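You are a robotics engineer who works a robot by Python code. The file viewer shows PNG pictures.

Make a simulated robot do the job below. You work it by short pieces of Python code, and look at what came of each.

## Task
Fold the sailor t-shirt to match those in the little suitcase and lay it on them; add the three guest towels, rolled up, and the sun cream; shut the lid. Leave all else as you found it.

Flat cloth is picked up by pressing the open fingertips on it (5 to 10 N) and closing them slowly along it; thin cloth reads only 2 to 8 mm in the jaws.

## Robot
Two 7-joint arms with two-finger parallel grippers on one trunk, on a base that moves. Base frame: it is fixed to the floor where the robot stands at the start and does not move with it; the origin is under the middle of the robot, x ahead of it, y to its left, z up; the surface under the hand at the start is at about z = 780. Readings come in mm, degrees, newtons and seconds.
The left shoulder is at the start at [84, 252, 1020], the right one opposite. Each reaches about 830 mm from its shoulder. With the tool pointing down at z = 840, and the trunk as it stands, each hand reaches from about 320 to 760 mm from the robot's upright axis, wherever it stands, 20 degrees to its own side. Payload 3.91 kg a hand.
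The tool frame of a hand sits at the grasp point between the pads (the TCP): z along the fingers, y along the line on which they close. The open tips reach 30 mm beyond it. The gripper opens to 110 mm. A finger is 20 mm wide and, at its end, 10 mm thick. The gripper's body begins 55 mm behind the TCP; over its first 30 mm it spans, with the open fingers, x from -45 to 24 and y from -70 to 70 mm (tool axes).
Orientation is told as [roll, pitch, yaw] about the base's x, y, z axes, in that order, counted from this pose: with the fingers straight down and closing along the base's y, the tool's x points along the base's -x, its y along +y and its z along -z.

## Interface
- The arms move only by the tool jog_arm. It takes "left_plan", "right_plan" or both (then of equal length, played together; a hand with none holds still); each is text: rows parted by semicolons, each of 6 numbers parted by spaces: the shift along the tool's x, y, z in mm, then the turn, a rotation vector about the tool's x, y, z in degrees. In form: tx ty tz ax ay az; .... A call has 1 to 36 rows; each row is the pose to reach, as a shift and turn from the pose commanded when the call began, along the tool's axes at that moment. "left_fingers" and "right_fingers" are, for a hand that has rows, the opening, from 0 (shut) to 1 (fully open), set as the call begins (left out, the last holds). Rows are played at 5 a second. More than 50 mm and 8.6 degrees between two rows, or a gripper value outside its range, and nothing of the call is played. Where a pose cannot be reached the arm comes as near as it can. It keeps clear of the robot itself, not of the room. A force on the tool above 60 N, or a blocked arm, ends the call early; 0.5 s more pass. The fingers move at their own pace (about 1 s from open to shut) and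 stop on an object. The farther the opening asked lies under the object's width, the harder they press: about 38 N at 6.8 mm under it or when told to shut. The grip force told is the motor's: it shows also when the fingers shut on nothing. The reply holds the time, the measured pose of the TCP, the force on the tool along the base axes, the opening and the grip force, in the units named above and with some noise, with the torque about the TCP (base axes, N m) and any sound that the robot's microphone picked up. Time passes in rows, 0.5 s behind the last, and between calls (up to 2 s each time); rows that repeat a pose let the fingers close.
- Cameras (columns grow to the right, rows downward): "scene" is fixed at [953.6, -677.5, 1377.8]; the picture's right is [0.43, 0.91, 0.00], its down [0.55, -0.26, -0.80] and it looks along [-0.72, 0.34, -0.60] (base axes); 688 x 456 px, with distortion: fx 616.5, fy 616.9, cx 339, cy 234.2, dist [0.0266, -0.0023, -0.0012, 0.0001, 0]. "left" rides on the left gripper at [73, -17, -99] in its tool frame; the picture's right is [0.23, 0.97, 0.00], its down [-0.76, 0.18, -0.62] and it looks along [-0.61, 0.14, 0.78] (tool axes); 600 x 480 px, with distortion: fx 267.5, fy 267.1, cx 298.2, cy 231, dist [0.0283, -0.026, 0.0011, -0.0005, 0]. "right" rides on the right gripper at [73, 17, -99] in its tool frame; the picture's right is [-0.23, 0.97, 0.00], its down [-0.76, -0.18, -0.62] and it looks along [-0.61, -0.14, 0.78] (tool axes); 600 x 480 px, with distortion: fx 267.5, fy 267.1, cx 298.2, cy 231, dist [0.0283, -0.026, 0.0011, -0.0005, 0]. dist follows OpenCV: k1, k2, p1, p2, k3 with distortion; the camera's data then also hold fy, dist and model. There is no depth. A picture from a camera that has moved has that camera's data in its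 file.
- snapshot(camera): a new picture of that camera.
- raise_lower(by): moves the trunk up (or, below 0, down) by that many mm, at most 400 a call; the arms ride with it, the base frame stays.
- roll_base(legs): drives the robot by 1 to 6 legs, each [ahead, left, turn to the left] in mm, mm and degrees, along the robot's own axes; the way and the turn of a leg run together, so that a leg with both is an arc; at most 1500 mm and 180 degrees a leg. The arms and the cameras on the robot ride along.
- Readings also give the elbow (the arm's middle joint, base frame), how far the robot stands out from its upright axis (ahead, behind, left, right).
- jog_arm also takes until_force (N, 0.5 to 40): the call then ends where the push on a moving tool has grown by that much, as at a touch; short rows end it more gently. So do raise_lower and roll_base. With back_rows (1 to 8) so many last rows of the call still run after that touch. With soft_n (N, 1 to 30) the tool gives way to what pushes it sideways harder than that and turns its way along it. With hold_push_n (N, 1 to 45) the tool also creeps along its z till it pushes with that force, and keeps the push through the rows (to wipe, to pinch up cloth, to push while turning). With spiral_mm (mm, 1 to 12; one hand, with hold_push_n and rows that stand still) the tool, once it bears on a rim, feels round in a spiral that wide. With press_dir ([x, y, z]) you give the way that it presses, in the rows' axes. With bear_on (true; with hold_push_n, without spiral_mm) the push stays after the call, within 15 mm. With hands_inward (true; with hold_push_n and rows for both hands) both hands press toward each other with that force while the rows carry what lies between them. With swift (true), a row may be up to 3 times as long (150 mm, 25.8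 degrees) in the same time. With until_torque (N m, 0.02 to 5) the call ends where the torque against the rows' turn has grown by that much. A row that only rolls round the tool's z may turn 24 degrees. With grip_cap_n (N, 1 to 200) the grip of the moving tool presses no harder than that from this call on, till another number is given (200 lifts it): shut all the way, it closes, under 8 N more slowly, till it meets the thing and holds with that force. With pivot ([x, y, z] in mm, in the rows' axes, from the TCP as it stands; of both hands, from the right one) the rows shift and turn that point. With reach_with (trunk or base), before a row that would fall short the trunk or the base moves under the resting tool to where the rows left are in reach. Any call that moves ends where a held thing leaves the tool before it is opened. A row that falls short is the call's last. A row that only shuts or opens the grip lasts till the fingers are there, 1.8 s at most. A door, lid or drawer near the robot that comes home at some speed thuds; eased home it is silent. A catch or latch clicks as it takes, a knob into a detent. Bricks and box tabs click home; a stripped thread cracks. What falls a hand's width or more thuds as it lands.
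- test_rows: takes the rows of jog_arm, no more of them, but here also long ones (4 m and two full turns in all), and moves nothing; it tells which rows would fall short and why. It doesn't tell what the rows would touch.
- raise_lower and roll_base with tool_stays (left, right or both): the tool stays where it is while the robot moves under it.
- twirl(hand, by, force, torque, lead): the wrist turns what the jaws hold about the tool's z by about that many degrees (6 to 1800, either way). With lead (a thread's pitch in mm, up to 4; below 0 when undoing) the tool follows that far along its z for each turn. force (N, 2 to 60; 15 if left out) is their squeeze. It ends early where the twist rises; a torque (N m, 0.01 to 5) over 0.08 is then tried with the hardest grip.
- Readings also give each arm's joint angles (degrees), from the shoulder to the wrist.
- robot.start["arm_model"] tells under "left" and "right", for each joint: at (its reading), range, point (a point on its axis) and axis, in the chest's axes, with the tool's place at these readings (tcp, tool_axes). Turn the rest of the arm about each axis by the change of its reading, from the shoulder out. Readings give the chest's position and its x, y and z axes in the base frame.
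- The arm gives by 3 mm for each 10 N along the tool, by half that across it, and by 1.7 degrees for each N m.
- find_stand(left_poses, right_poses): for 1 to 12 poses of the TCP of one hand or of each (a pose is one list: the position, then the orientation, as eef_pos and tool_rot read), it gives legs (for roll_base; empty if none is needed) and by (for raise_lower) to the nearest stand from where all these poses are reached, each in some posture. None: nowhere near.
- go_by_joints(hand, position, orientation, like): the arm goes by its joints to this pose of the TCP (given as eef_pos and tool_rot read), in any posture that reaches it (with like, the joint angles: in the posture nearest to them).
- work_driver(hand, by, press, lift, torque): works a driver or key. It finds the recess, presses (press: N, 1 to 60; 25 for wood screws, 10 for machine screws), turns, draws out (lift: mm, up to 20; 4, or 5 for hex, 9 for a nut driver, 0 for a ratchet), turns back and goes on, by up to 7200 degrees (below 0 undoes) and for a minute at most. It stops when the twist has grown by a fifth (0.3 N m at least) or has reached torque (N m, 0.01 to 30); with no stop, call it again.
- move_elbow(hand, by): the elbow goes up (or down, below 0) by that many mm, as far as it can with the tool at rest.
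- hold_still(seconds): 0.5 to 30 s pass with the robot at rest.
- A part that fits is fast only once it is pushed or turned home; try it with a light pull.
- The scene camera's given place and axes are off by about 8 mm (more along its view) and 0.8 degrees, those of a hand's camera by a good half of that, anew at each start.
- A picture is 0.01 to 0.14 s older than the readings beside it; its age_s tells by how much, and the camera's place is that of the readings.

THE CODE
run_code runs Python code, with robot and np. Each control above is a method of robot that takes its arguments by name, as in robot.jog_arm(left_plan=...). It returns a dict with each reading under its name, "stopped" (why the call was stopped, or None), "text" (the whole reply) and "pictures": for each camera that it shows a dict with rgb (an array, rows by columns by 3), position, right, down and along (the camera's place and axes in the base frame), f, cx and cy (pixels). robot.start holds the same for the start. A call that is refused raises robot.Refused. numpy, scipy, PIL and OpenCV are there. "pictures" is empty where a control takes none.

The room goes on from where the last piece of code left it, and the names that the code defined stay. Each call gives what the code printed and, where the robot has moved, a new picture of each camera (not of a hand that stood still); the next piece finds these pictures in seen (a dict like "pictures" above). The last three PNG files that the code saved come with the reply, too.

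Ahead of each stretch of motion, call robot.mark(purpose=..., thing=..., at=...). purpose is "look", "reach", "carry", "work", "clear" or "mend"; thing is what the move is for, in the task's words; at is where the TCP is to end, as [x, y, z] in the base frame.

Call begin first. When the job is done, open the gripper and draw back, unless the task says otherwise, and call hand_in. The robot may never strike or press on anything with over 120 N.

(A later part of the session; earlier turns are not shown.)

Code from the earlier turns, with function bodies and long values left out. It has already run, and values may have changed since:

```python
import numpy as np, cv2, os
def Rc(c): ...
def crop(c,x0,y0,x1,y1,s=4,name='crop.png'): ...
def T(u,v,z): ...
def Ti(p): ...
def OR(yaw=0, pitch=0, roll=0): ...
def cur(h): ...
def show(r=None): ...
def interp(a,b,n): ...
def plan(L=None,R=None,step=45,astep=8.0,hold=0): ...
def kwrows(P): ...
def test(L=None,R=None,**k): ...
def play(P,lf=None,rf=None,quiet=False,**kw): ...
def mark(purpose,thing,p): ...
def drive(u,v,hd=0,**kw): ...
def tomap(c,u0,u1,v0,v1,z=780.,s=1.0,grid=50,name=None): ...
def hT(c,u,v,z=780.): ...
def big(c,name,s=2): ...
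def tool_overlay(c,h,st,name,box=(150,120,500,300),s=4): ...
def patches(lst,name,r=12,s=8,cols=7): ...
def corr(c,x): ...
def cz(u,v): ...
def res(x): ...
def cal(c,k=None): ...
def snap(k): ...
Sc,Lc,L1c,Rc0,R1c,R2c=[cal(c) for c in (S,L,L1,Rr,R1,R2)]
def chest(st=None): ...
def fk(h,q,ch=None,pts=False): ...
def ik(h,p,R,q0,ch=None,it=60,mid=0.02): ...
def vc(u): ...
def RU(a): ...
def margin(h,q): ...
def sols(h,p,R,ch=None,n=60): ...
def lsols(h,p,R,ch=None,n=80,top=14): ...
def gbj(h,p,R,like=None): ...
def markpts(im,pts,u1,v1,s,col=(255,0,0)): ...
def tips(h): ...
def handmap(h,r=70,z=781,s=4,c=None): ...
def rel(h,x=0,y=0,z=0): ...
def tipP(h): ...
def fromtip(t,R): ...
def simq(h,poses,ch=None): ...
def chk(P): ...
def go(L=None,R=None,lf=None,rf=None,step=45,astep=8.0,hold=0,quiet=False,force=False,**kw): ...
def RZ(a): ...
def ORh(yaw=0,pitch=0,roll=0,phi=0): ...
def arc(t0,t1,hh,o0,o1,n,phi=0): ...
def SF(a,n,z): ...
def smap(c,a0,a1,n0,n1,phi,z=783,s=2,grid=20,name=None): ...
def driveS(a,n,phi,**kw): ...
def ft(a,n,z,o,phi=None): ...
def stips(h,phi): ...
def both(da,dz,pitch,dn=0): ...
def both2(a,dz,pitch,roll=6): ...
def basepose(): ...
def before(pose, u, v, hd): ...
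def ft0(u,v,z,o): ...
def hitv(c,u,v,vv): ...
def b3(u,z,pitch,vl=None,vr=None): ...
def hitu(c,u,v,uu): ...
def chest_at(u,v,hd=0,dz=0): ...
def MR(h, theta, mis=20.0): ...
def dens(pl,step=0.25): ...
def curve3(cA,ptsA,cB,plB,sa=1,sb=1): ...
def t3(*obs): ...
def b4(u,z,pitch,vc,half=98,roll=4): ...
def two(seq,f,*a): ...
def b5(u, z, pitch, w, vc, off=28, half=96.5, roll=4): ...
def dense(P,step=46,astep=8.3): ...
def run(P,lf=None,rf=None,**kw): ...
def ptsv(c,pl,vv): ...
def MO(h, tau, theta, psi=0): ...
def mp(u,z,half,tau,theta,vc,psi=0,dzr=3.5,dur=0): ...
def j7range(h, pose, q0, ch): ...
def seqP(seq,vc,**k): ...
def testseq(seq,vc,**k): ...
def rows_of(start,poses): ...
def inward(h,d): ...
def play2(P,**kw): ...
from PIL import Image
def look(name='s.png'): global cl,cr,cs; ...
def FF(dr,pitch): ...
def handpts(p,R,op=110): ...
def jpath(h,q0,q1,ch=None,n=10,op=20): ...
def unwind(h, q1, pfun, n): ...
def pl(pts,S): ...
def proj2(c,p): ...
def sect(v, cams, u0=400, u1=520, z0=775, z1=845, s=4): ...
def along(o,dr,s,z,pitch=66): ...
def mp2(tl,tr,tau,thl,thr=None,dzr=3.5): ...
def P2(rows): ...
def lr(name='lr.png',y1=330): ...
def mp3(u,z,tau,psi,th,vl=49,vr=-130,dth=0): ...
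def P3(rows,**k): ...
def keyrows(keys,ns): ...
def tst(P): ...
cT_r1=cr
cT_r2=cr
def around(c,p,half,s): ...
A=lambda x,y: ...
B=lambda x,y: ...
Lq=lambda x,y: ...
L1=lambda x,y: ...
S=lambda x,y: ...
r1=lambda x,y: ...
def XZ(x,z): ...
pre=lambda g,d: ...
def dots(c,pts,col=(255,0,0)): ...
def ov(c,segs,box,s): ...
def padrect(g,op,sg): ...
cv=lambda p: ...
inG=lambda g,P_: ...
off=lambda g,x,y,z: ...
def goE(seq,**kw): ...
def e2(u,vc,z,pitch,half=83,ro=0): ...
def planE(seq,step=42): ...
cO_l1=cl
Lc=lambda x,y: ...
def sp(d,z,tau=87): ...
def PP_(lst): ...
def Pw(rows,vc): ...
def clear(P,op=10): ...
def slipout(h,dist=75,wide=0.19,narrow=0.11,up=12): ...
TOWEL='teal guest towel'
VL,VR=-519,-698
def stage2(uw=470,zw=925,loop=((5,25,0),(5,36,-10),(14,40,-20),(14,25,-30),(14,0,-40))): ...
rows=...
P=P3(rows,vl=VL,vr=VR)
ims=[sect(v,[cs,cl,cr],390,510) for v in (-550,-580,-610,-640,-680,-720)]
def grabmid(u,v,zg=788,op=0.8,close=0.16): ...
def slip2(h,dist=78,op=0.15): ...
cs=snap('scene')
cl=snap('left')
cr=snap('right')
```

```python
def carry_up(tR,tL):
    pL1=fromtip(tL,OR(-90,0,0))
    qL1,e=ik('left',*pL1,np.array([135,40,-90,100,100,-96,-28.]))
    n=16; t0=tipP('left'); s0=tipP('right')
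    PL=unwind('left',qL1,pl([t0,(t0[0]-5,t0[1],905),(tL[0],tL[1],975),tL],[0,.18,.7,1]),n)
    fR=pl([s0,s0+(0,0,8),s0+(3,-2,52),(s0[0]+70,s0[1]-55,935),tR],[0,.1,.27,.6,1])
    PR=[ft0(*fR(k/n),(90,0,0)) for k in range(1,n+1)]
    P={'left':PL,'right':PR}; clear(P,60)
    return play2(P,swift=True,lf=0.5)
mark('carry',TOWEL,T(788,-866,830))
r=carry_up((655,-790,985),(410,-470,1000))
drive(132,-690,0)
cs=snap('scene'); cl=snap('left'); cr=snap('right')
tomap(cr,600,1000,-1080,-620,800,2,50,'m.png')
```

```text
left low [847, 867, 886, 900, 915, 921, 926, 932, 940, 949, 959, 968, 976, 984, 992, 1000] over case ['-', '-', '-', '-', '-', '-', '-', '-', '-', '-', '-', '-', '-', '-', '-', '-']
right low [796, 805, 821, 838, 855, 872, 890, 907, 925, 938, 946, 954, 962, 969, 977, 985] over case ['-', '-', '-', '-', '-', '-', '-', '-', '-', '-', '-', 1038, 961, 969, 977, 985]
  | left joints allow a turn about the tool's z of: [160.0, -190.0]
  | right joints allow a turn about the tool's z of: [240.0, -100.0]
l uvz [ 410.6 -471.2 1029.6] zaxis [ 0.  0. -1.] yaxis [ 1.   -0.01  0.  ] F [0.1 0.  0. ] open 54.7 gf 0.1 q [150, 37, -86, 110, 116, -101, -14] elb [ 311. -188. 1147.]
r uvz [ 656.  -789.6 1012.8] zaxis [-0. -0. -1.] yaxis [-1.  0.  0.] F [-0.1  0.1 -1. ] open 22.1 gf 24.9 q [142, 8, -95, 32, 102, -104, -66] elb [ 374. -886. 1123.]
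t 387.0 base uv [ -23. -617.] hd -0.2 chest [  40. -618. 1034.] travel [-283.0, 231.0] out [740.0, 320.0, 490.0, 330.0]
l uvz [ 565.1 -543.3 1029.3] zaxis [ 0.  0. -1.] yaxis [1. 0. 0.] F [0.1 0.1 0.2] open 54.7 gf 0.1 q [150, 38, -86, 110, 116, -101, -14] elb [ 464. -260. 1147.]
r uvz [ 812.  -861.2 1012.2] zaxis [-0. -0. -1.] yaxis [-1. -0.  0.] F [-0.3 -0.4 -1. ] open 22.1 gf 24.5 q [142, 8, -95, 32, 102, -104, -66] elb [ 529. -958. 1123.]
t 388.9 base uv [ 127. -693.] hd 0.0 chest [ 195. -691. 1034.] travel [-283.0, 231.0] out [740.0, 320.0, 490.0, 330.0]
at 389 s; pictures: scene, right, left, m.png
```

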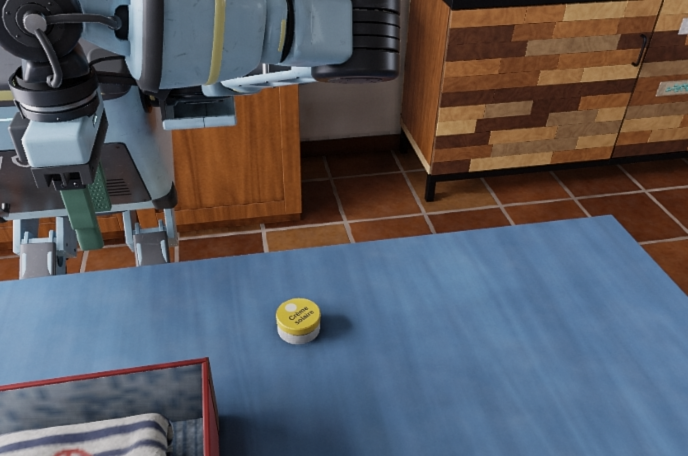

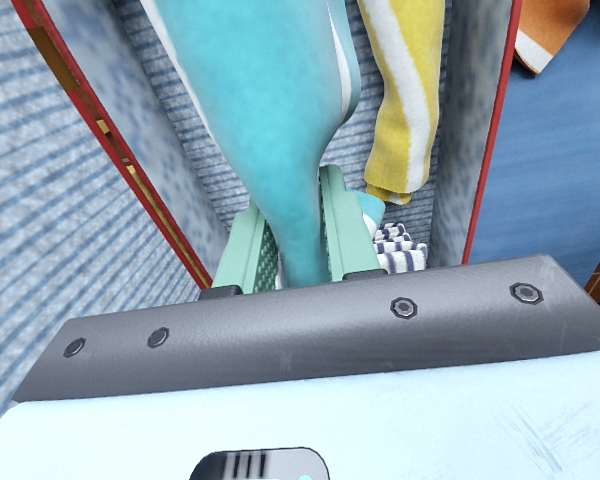

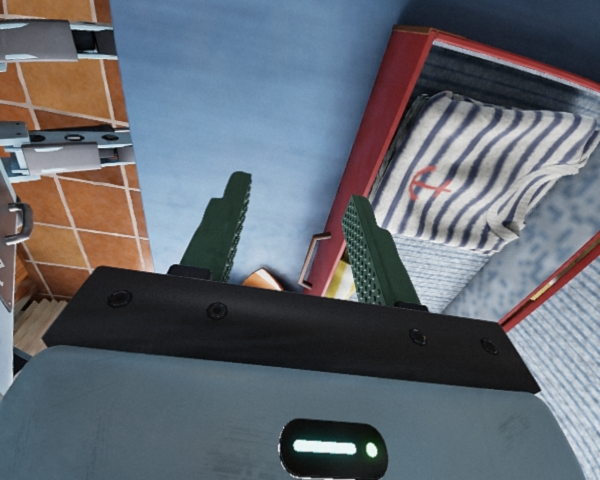

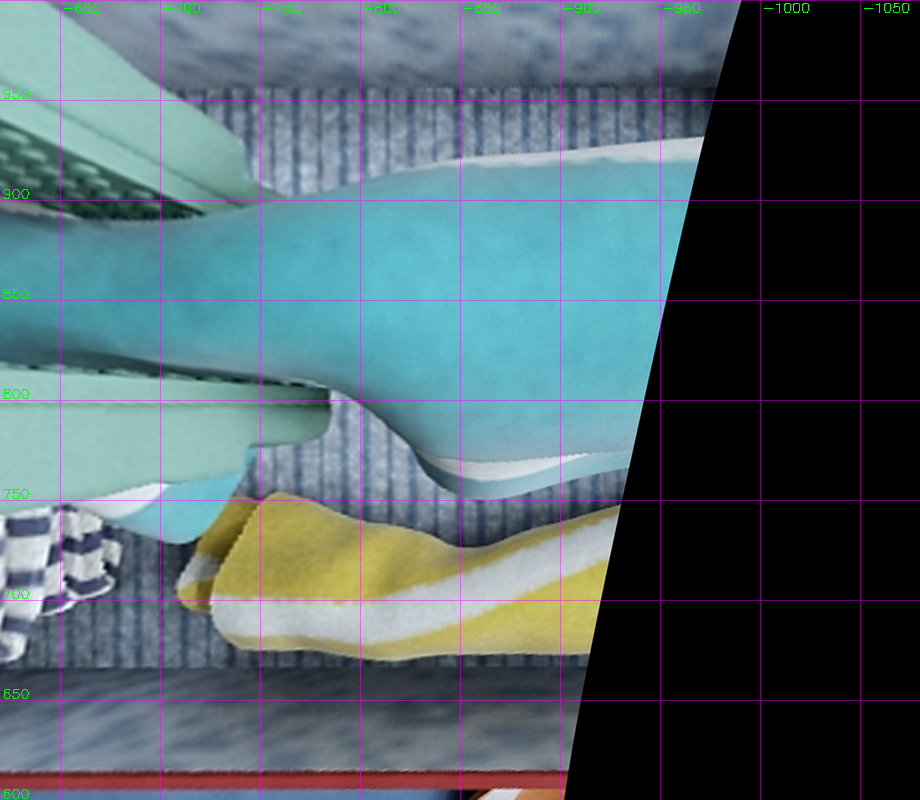

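```python
W=[ft0(u,-866,z,(90,p,0)) for u,z,p in [(830,945,3),(845,900,6),(852,858,9),(852,824,10),(840,808,9),(820,803,7),(802,799,4),(791,796,2)]]
P={'right':W}; print(tst(P))
r=run(P)
cr=snap('right'); Image.fromarray(cr['rgb']).save('pre.png')
W=[ft0(u,-866,z,(90,2,0)) for u,z in [(791,796),(792,796),(793,803),(793,826),(793,866),(785,912),(760,950)]]
mark('clear',TOWEL,W[-1][0])
r=play2({'right':W},rf=0.55)
cs=snap('scene'); cl=snap('left'); cr=snap('right'); cO_r1=cr
tomap(cr,600,1000,-1080,-620,800,2,50,'m.png')
```

```text
every row is in reach
  | right joints allow a turn about the tool's z of: [220.0, -120.0]
l uvz [ 564.7 -543.1 1029.6] zaxis [ 0.  0. -1.] yaxis [1. 0. 0.] F [-0.1  0.1  0.2] open 54.7 gf 0.0 q [150, 38, -86, 110, 116, -101, -14] elb [ 465. -261. 1147.]
r uvz [ 789.9 -865.7  830. ] zaxis [ 0.04 -0.   -1.  ] yaxis [-1.    0.   -0.04] F [ 2.6 -0.   5.8] open 21.8 gf 23.1 q [128, 23, -98, 64, 95, -84, -49] elb [  530. -1044.  1040.]
t 391.9 base uv [ 128. -693.] hd 0.0 chest [ 195. -691. 1033.] travel [-283.0, 231.0] out [710.0, 320.0, 490.0, 420.0]
  | right joints allow a turn about the tool's z of: [220.0, -120.0]
l uvz [ 564.8 -543.3 1029.5] zaxis [ 0.  0. -1.] yaxis [1. 0. 0.] F [-0.1  0.2 -0.1] open 54.7 gf 0.0 q [150, 38, -86, 110, 116, -101, -14] elb [ 465. -261. 1148.]
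r uvz [ 759.6 -866.8  976.7] zaxis [ 0.03 -0.   -1.  ] yaxis [-1.   -0.01 -0.03] F [-0.   0.4  0. ] open 60.9 gf 0.1 q [142, 24, -95, 67, 102, -97, -47] elb [  514. -1052.  1116.]
t 393.9 base uv [ 127. -693.] hd 0.0 chest [ 195. -692. 1035.] travel [-283.0, 231.0] out [680.0, 320.0, 490.0, 430.0]
at 394 s; pictures: scene, right, pre.png, m.png
```

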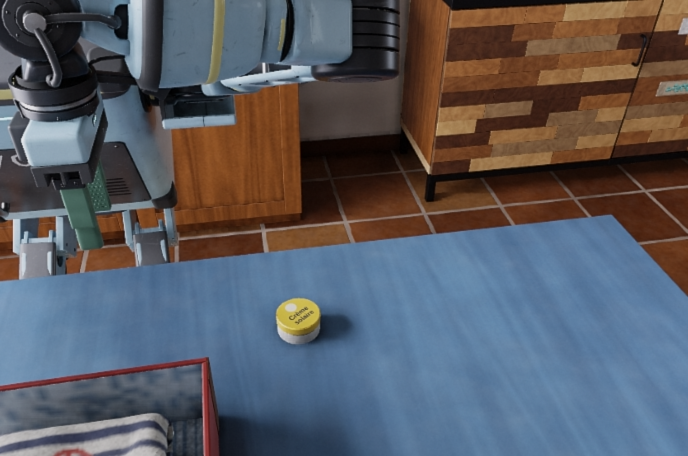

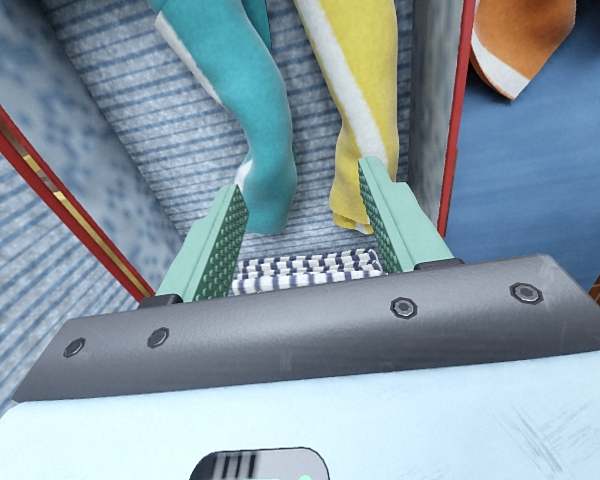

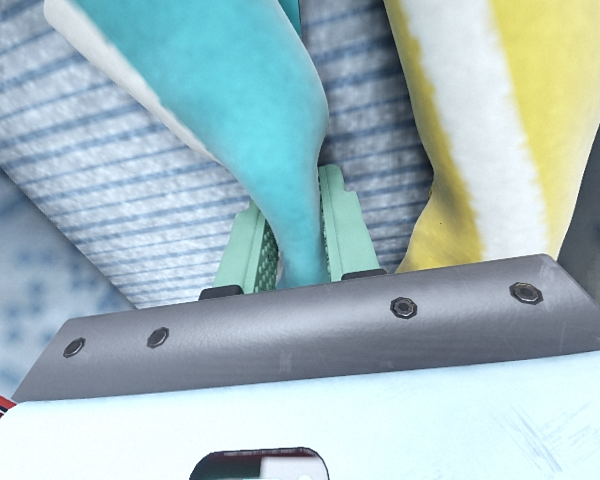

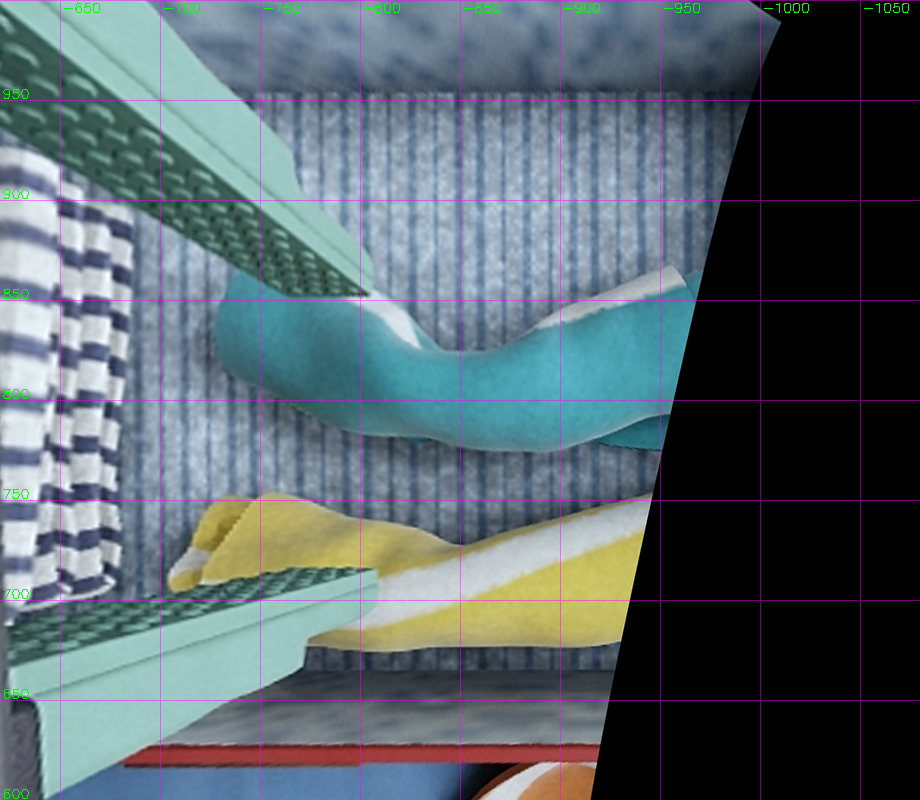

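```python
mark('mend',TOWEL,T(786,-864,833))
W=[ft0(u,-864,z,(90,2,0)) for u,z in [(780,915),(795,872),(799,832),(799,808),(799,798)]]
play2({'right':W},rf=0.62,quiet=True)
r=play2({'right':[W[-1]]},rf=0.19)
W=[ft0(u,-864,z,(90,2,0)) for u,z in [(799,810),(796,830),(790,848),(787,850)]]
r=play2({'right':W})
cr=snap('right')
```

```text
| right joints allow a turn about the tool's z of: [220.0, -120.0]
  | right joints allow a turn about the tool's z of: [220.0, -120.0]
l uvz [ 564.8 -543.2 1029.6] zaxis [ 0.  0. -1.] yaxis [1. 0. 0.] F [-0.   0.1  0.3] open 54.7 gf 0.0 q [150, 38, -86, 110, 116, -101, -14] elb [ 465. -261. 1148.]
r uvz [ 797.9 -863.8  828.6] zaxis [ 0.03  0.   -1.  ] yaxis [-1.   -0.   -0.03] F [0.3 0.2 0.8] open 21.4 gf 6.8 q [128, 21, -99, 60, 96, -84, -52] elb [  533. -1032.  1039.]
t 396.2 base uv [ 128. -693.] hd 0.0 chest [ 195. -691. 1035.] travel [-283.0, 231.0] out [720.0, 320.0, 490.0, 410.0]
  | right joints allow a turn about the tool's z of: [220.0, -120.0]
l uvz [ 565.  -543.3 1029.6] zaxis [ 0.  0. -1.] yaxis [1. 0. 0.] F [-0.1  0.2  0.2] open 54.7 gf 0.1 q [150, 38, -86, 110, 116, -101, -14] elb [ 465. -261. 1147.]
r uvz [ 786.  -863.6  880. ] zaxis [ 0.03  0.   -1.  ] yaxis [-1.    0.   -0.03] F [ 0.2  0.1 -0.8] open 21.4 gf 6.7 q [133, 22, -98, 64, 98, -88, -49] elb [  528. -1042.  1068.]
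t 397.6 base uv [ 128. -693.] hd 0.0 chest [ 195. -692. 1034.] travel [-283.0, 231.0] out [710.0, 320.0, 490.0, 420.0]
at 398 s; pictures: scene, right
```

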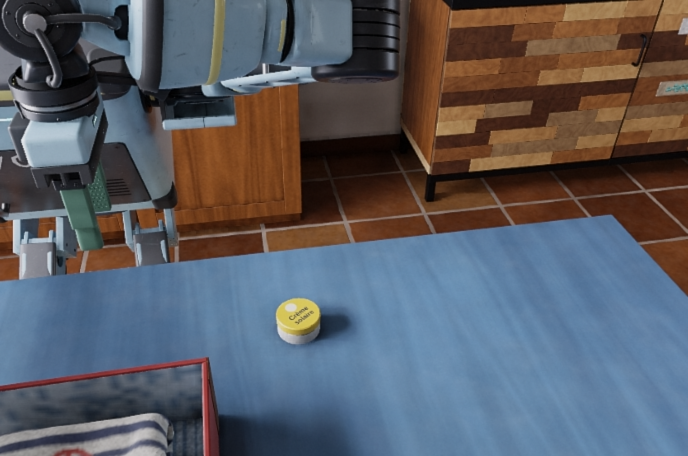

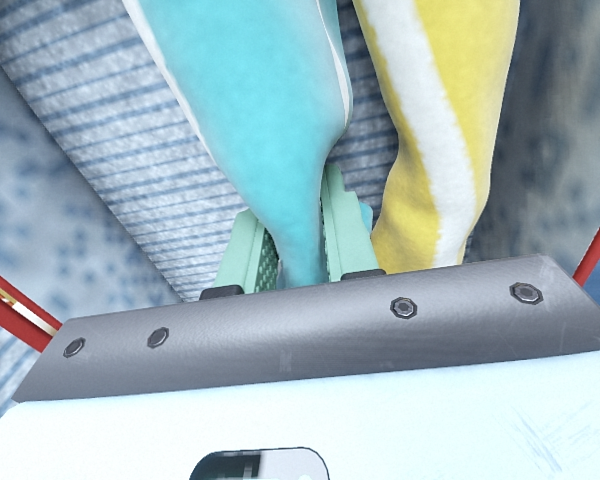

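```python
W=[ft0(u,-864,z,(90,2,0)) for u,z in [(789,832),(788,814),(785,803),(784,800)]]
r=play2({'right':W})
W=[ft0(u,v,z,(90,2,0)) for u,v,z in [(784,-864,800),(786,-864,800),(787,-864,806),(787,-864,828),(787,-866,868),(778,-876,912),(755,-900,948),(725,-925,972)]]
mark('clear',TOWEL,W[-1][0])
r=play2({'right':W},rf=0.55)
cs=snap('scene'); cl=snap('left'); cr=snap('right'); cO_r2=cr
tomap(cr,400,1000,-1130,-660,800,1.7,50,'m.png')
```

```text
| right joints allow a turn about the tool's z of: [220.0, -120.0]
l uvz [ 564.8 -543.2 1029.6] zaxis [ 0.  0. -1.] yaxis [1. 0. 0.] F [0.2 0.1 0.3] open 54.7 gf 0.0 q [150, 38, -86, 110, 116, -101, -14] elb [ 465. -261. 1147.]
r uvz [ 783.1 -864.   829.7] zaxis [ 0.03  0.   -1.  ] yaxis [-1.    0.   -0.03] F [-0.5 -0.2  0.4] open 21.4 gf 6.3 q [129, 23, -98, 66, 95, -84, -48] elb [  529. -1047.  1041.]
t 399.3 base uv [ 128. -693.] hd 0.0 chest [ 195. -691. 1034.] travel [-283.0, 231.0] out [710.0, 320.0, 490.0, 430.0]
  | right joints allow a turn about the tool's z of: [220.0, -120.0]
l uvz [ 564.9 -543.1 1029.5] zaxis [ 0.  0. -1.] yaxis [1. 0. 0.] F [0.3 0.2 0.3] open 54.7 gf 0.1 q [150, 38, -86, 110, 116, -101, -14] elb [ 465. -261. 1147.]
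r uvz [ 723.3 -925.1 1003. ] zaxis [ 0.04 -0.   -1.  ] yaxis [-1.   -0.01 -0.04] F [-0.1 -0.  -0.3] open 60.2 gf 0.0 q [146, 36, -94, 79, 104, -100, -46] elb [  482. -1113.  1124.]
t 401.4 base uv [ 128. -693.] hd 0.0 chest [ 195. -691. 1034.] travel [-283.0, 231.0] out [650.0, 320.0, 490.0, 490.0]
at 401 s; pictures: scene, right, m.png
```

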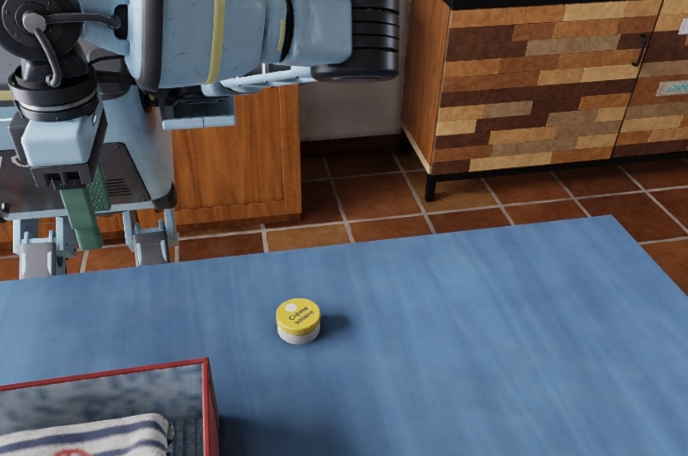

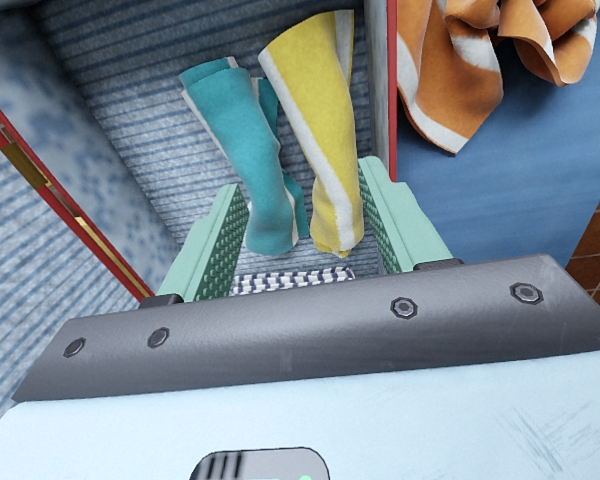

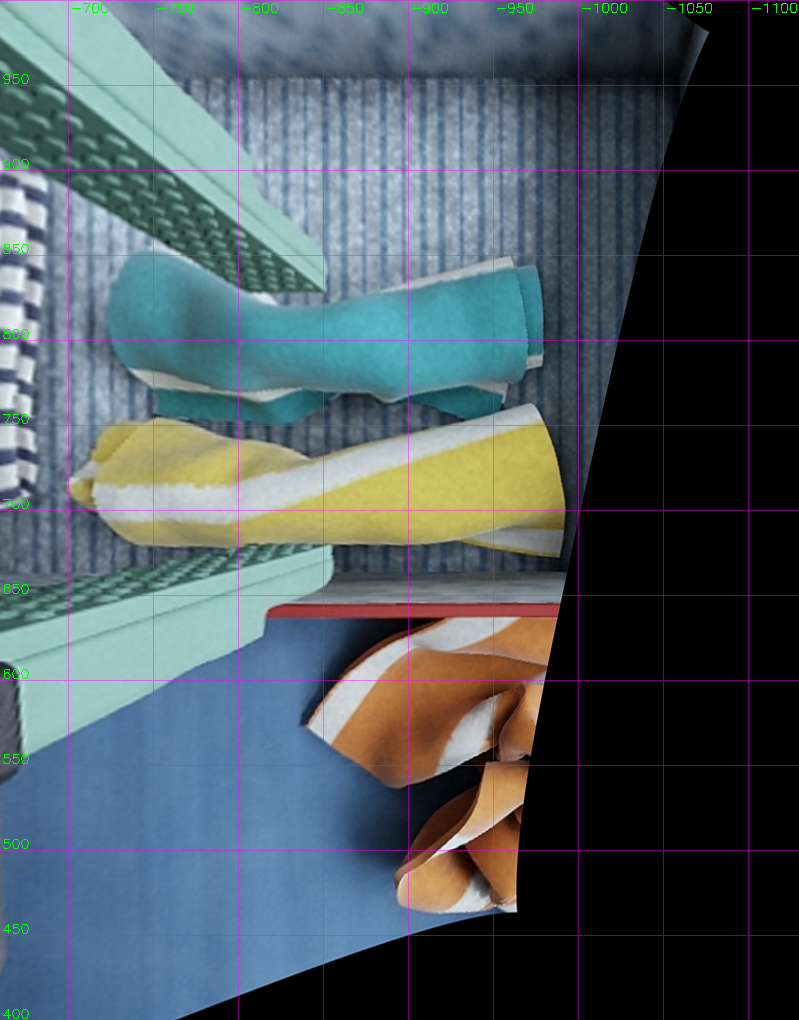

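```python
cands=[(k,v) for k,v in globals().items() if isinstance(v,dict) and 'rgb' in v and 'position' in v]
for k,c in cands:
    d=T(580,-990,810)-np.array(c['position'])
    if d@np.array(c['along'])>0:
        x,y=proj2(c,(580,-990,810))
        if 0<x<600 and -30<y<300: print(k,Ti(c['position']).round(),round(x),round(y))
ims=[around(c,(570,-970,810),170,700) for c in (R2c,cO_l1)]
Image.fromarray(np.hstack([np.array(i) for i in ims])).save('a.png')
```

```text
R2 [ 527. -622. 1198.] 59 136
R2c [ 533. -624. 1194.] 58 129
cr [ 705. -991. 1096.] 478 -26
cO_l1 [ 476. -586. 1259.] 145 188
cO_r2 [ 705. -991. 1096.] 478 -26
crop origin 0 32 scale 4.023
crop origin 63 105 scale 4.667
at 401 s; pictures: a.png
```

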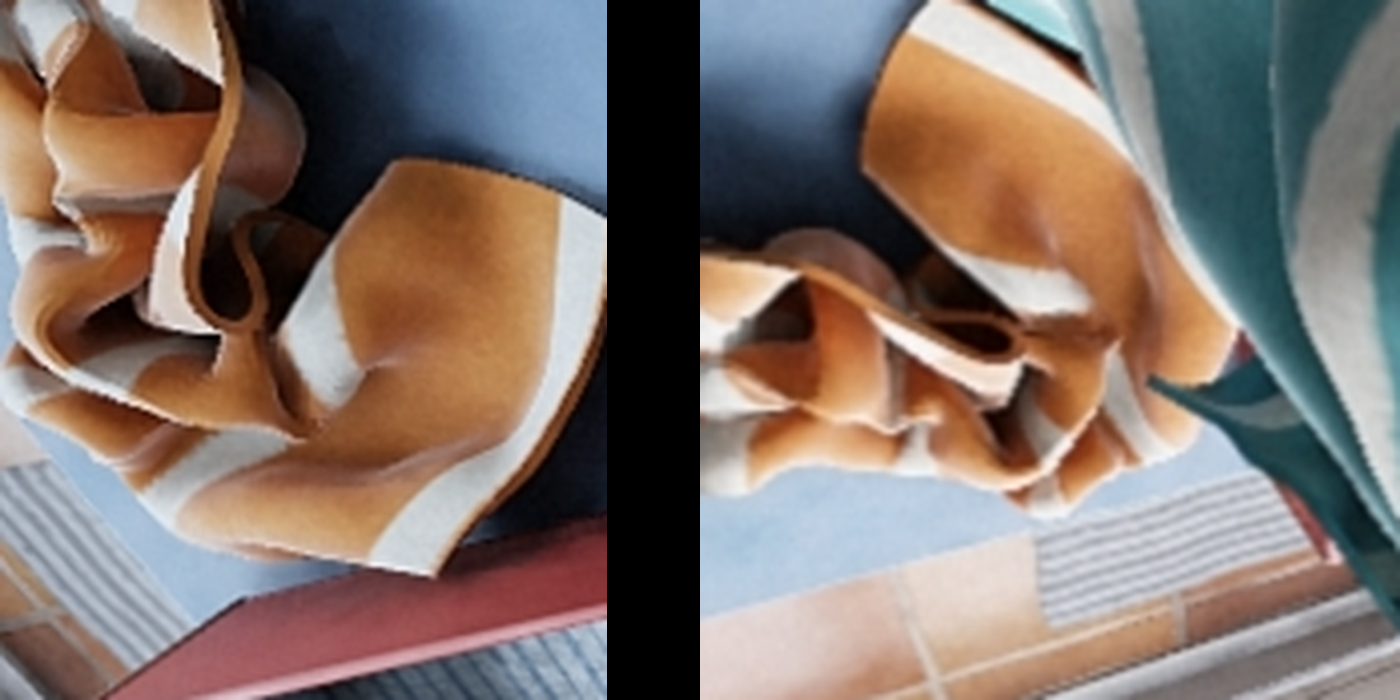

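```python
for px in [(20,290),(100,265),(170,240),(200,228)]: print(hT(cO_l1,*px,0))
print('table right edge',hT(cO_l1,20,246),hT(cO_l1,120,220))
print(hT(cT_r1,440,103,790))
Image.fromarray(cO_l1['rgb']).resize((1200,960)).save('a.png')
```

```text
[   77.4 -2256.4     0. ]
[  452.5 -2265.7     0. ]
[  875.1 -2237.3     0. ]
[ 1092.9 -2207.1     0. ]
table right edge [  367.3 -1094.8   780. ] [  530.3 -1093.1   780. ]
[ 559.4 -835.6  790. ]
at 401 s; pictures: a.png
```

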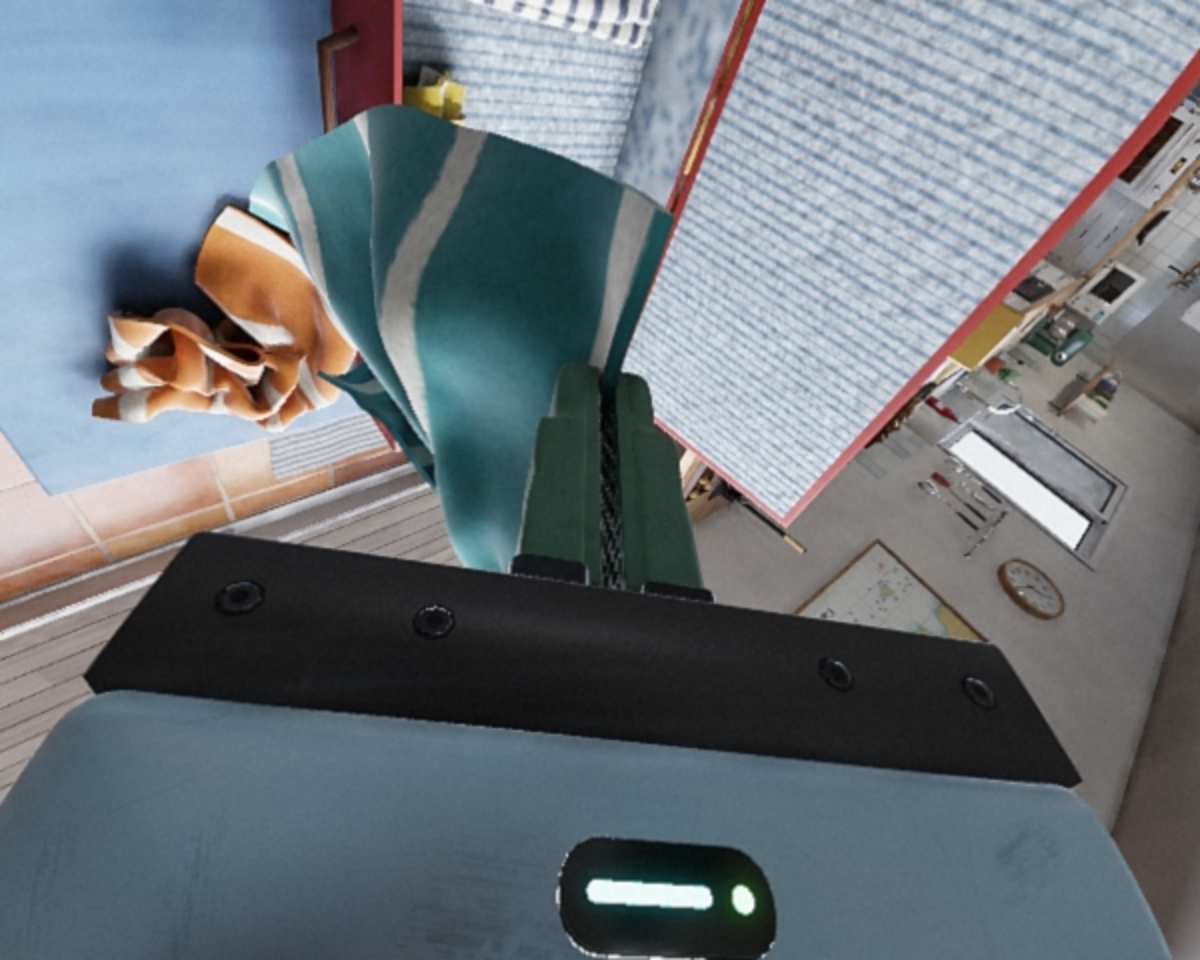

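```python
TOWEL='orange guest towel'
mark('reach',TOWEL,T(570,-850,815))
drive(35,-870,0)
cs=snap('scene'); cl=snap('left'); cr=snap('right'); cO_l2=cl; cO_r3=cr
ims=[around(c,(560,-960,810),170,700) for c in (cl,cr)]
Image.fromarray(np.hstack([np.array(i) for i in ims])).save('a.png')
```

```text
l uvz [ 472.7 -720.2 1029.6] zaxis [ 0.  0. -1.] yaxis [1. 0. 0.] F [-0.1  0.2  0.4] open 54.7 gf 0.1 q [150, 38, -86, 110, 116, -101, -14] elb [ 373. -438. 1147.]
r uvz [  631.8 -1102.1  1002.5] zaxis [ 0.03 -0.01 -1.  ] yaxis [-1.   -0.01 -0.03] F [-0.4  0.2 -0.5] open 60.2 gf 0.0 q [145, 35, -94, 78, 104, -100, -46] elb [  390. -1289.  1123.]
t 403.9 base uv [  36. -867.] hd 0.2 chest [ 103. -869. 1034.] travel [-283.0, 232.0] out [650.0, 320.0, 490.0, 490.0]
crop origin 218 168 scale 3.571
crop origin 257 83 scale 2.756
at 404 s; pictures: scene, right, left, a.png
```

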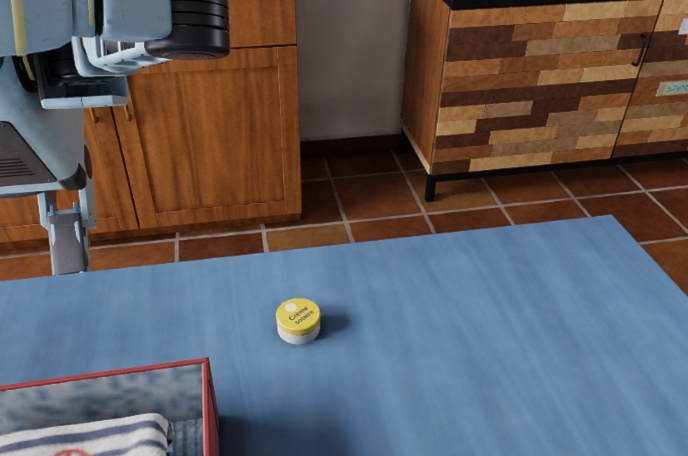

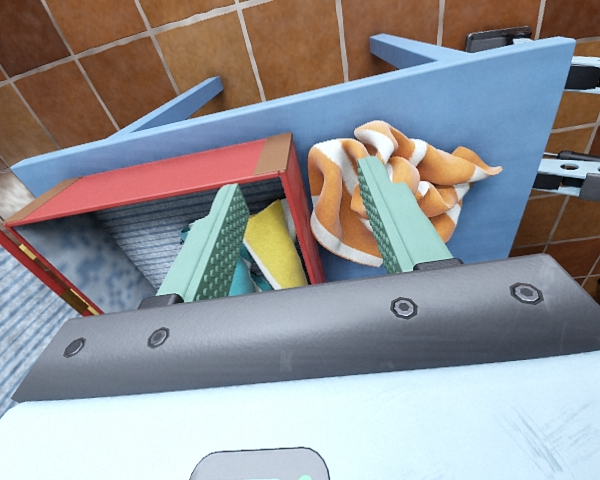

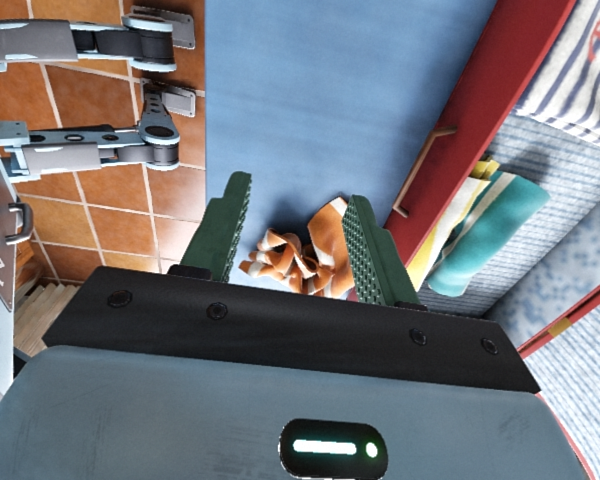

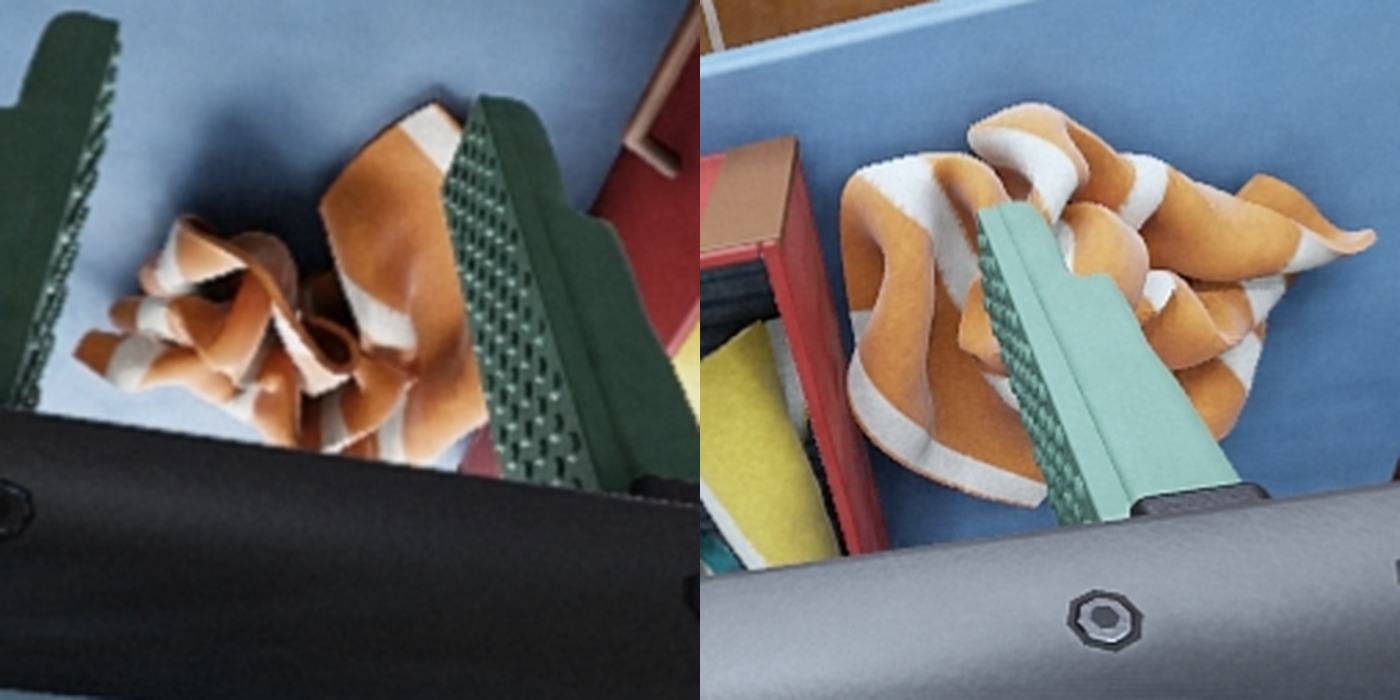

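```python
import inspect
cl=snap('left'); cr=snap('right'); cs=snap('scene'); show()
Image.fromarray(cl['rgb']).resize((1200,960),Image.LANCZOS).save('l.png')
Image.fromarray(cr['rgb']).resize((1200,960),Image.LANCZOS).save('r.png')
Image.fromarray(cs['rgb']).resize((1376,912),Image.LANCZOS).save('s.png')
```

```text
l uvz [ 472.7 -720.2 1029.6] zaxis [ 0.  0. -1.] yaxis [1. 0. 0.] F [-0.1  0.2  0.4] open 54.7 gf 0.1 q [150, 38, -86, 110, 116, -101, -14] elb [ 373. -438. 1147.]
r uvz [  631.8 -1102.1  1002.5] zaxis [ 0.03 -0.01 -1.  ] yaxis [-1.   -0.01 -0.03] F [-0.4  0.2 -0.5] open 60.2 gf 0.0 q [145, 35, -94, 78, 104, -100, -46] elb [  390. -1289.  1123.]
t 403.9 base uv [  36. -867.] hd 0.2 chest [ 103. -869. 1034.] travel [-283.0, 232.0] out [650.0, 320.0, 490.0, 490.0]
at 404 s; pictures: l.png, r.png, s.png
```

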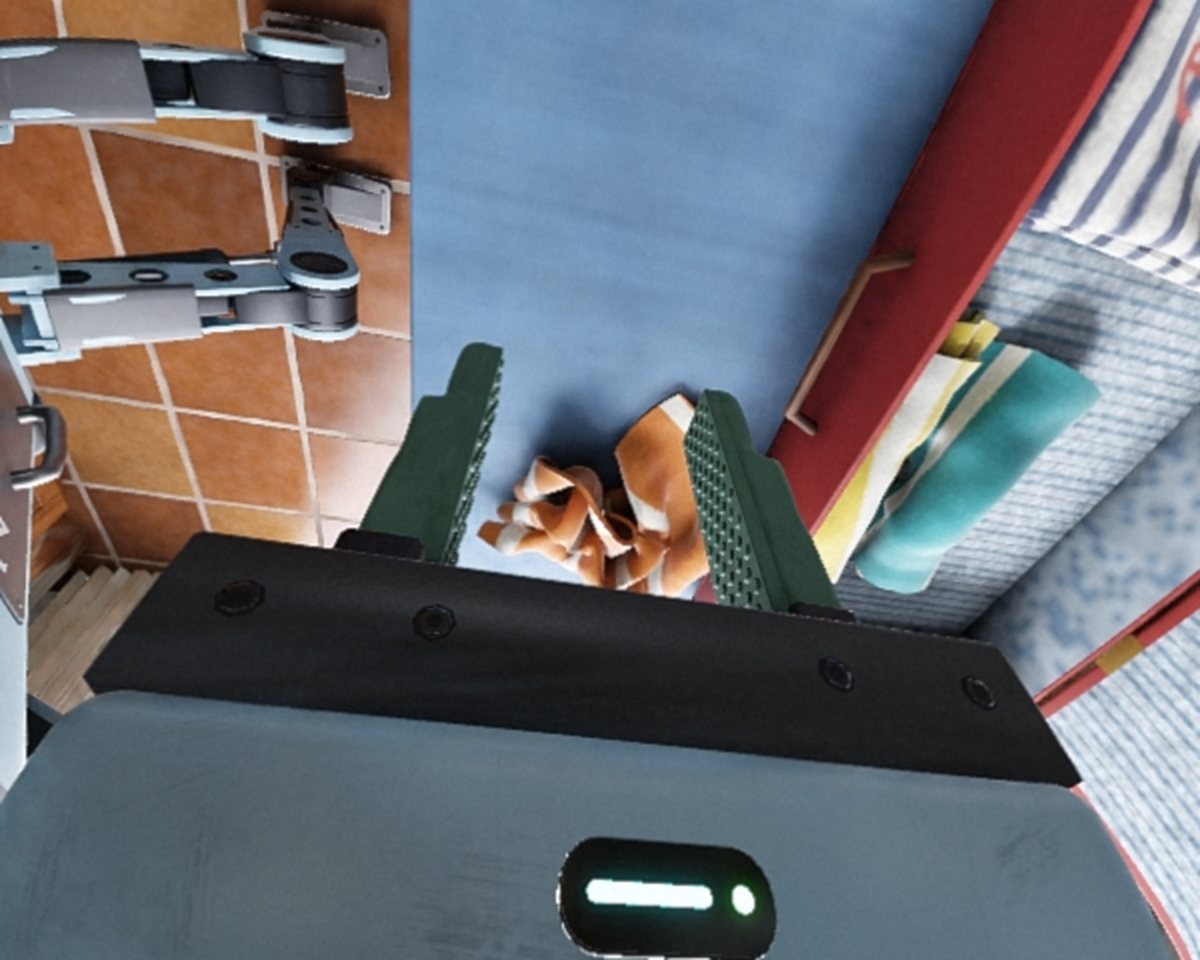

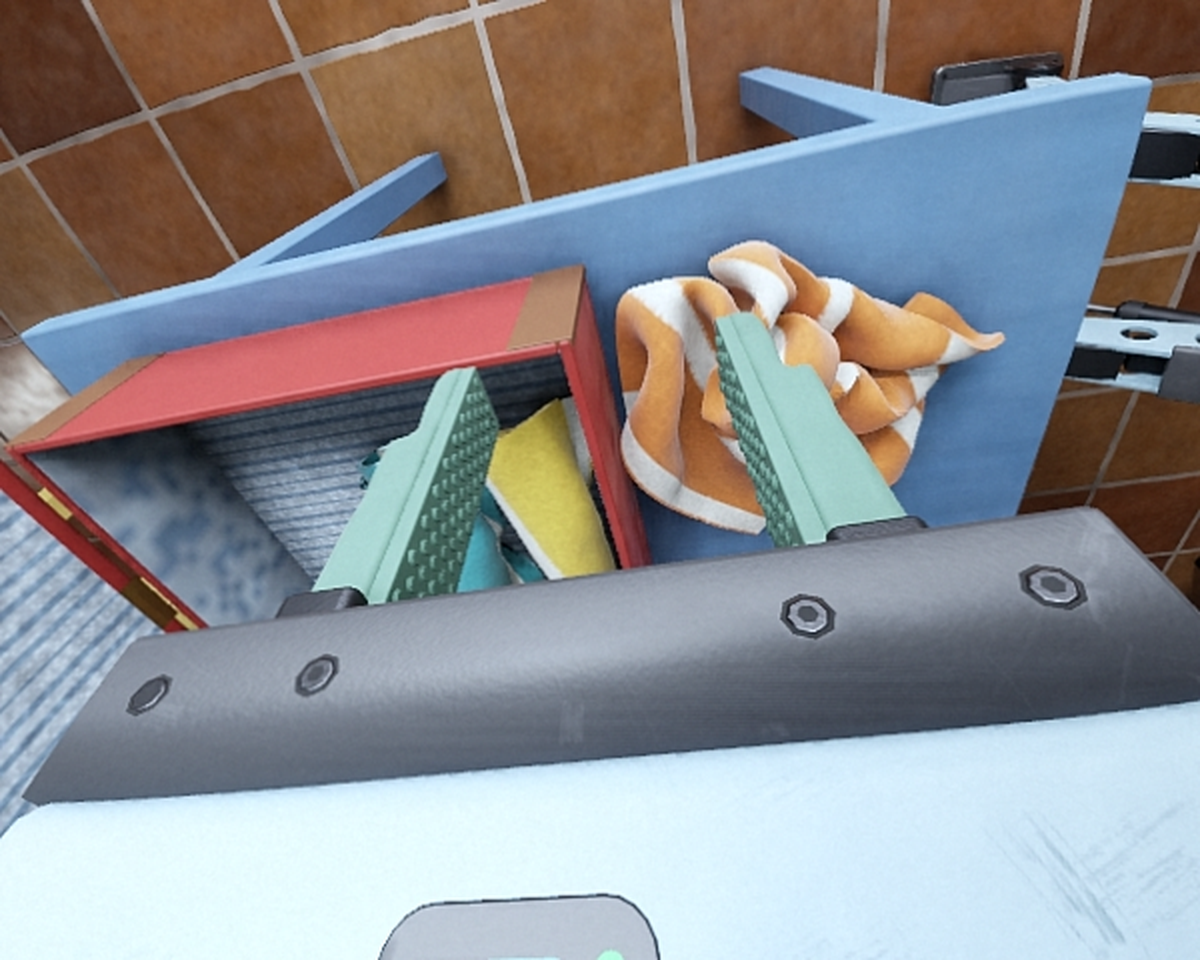

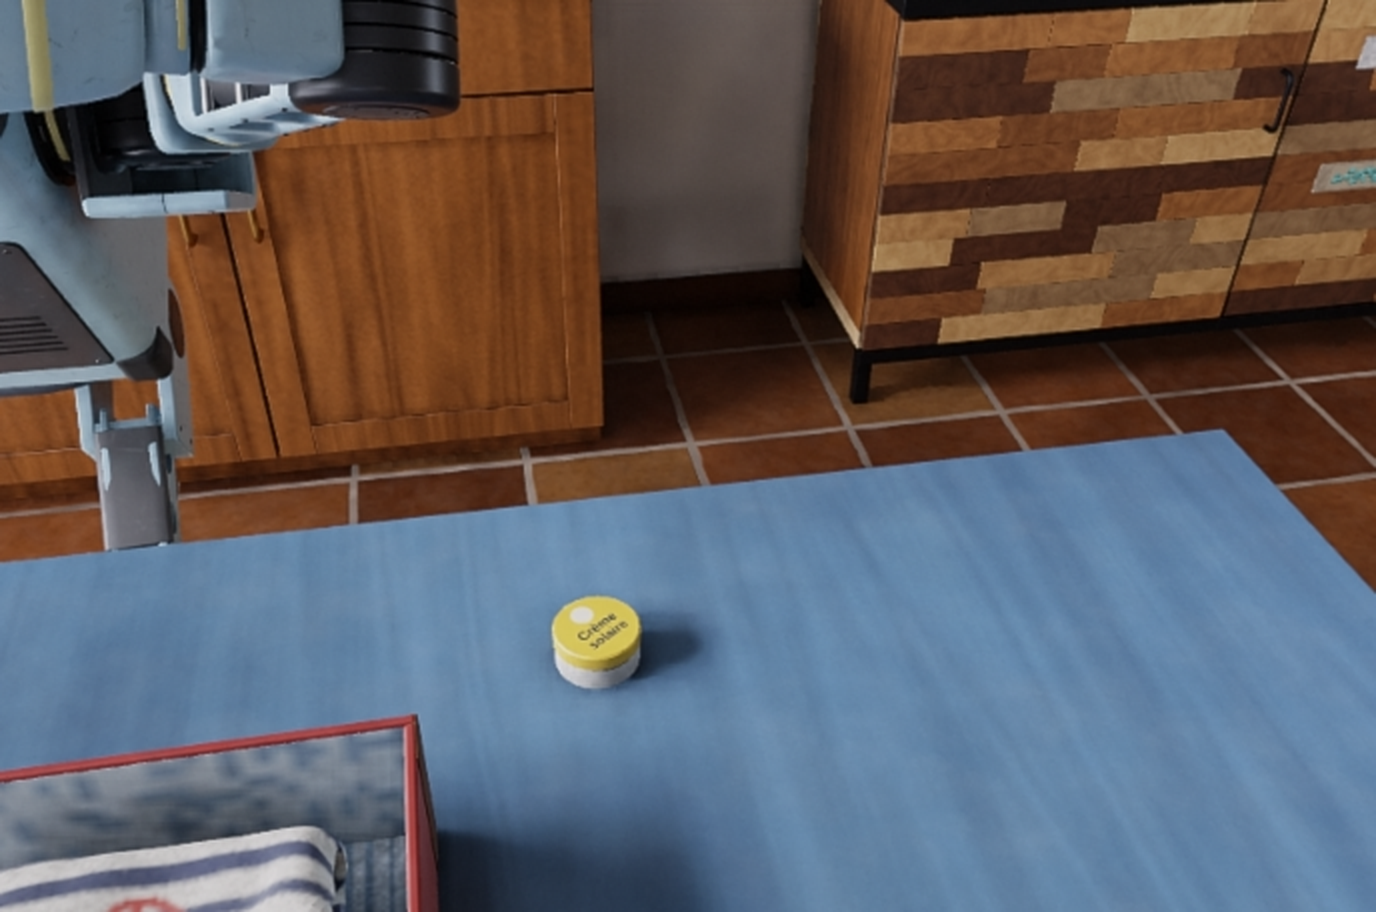

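```python
cams={'cO_l1':cO_l1,'cO_l2':cO_l2,'cO_r1':cO_r1,'cO_r2':cO_r2,'cO_r3':cO_r3,'cT_r1':cT_r1,'cT_r2':cT_r2,'R2c':R2c,'cl':cl,'cr':cr}
ims=[]
for k,c in cams.items():
    try:
        print(k,Ti(c['position']).round(),end=' ')
        im=around(c,(560,-930,800),170,600); 
        from PIL import ImageDraw
        ImageDraw.Draw(im).text((5,5),k,fill=(255,255,0)); ims.append(np.array(im))
    except Exception as e: print(k,e)
while len(ims)<12: ims.append(np.zeros_like(ims[0]))
Image.fromarray(np.vstack([np.hstack(ims[0:2]),np.hstack(ims[2:4])])).save('a.png')
Image.fromarray(np.vstack([np.hstack(ims[4:6]),np.hstack(ims[6:8])])).save('b.png')
Image.fromarray(np.hstack(ims[8:10])).save('c.png')
```

```text
cO_l1 [ 476. -586. 1259.] crop origin 49 83 scale 3.846
cO_l2 [ 456. -645. 1130.] crop origin 219 149 scale 2.97
cO_r1 [ 742. -933. 1070.] crop origin 434 0 scale 2.158
cO_r2 [ 705. -991. 1096.] crop origin 348 0 scale 2.222
cO_r3 [  614. -1168.  1096.] crop origin 265 106 scale 2.542
cT_r1 [ 697. -944. 1122.] crop origin 324 0 scale 2.326
cT_r2 [ 664. -931. 1069.] crop origin 283 0 scale 1.911
R2c [ 533. -624. 1194.] crop origin 0 12 scale 3.297
cl [ 456. -645. 1130.] crop origin 219 149 scale 2.97
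cr [  614. -1168.  1096.] crop origin 265 106 scale 2.542
at 404 s; pictures: a.png, b.png, c.png
```

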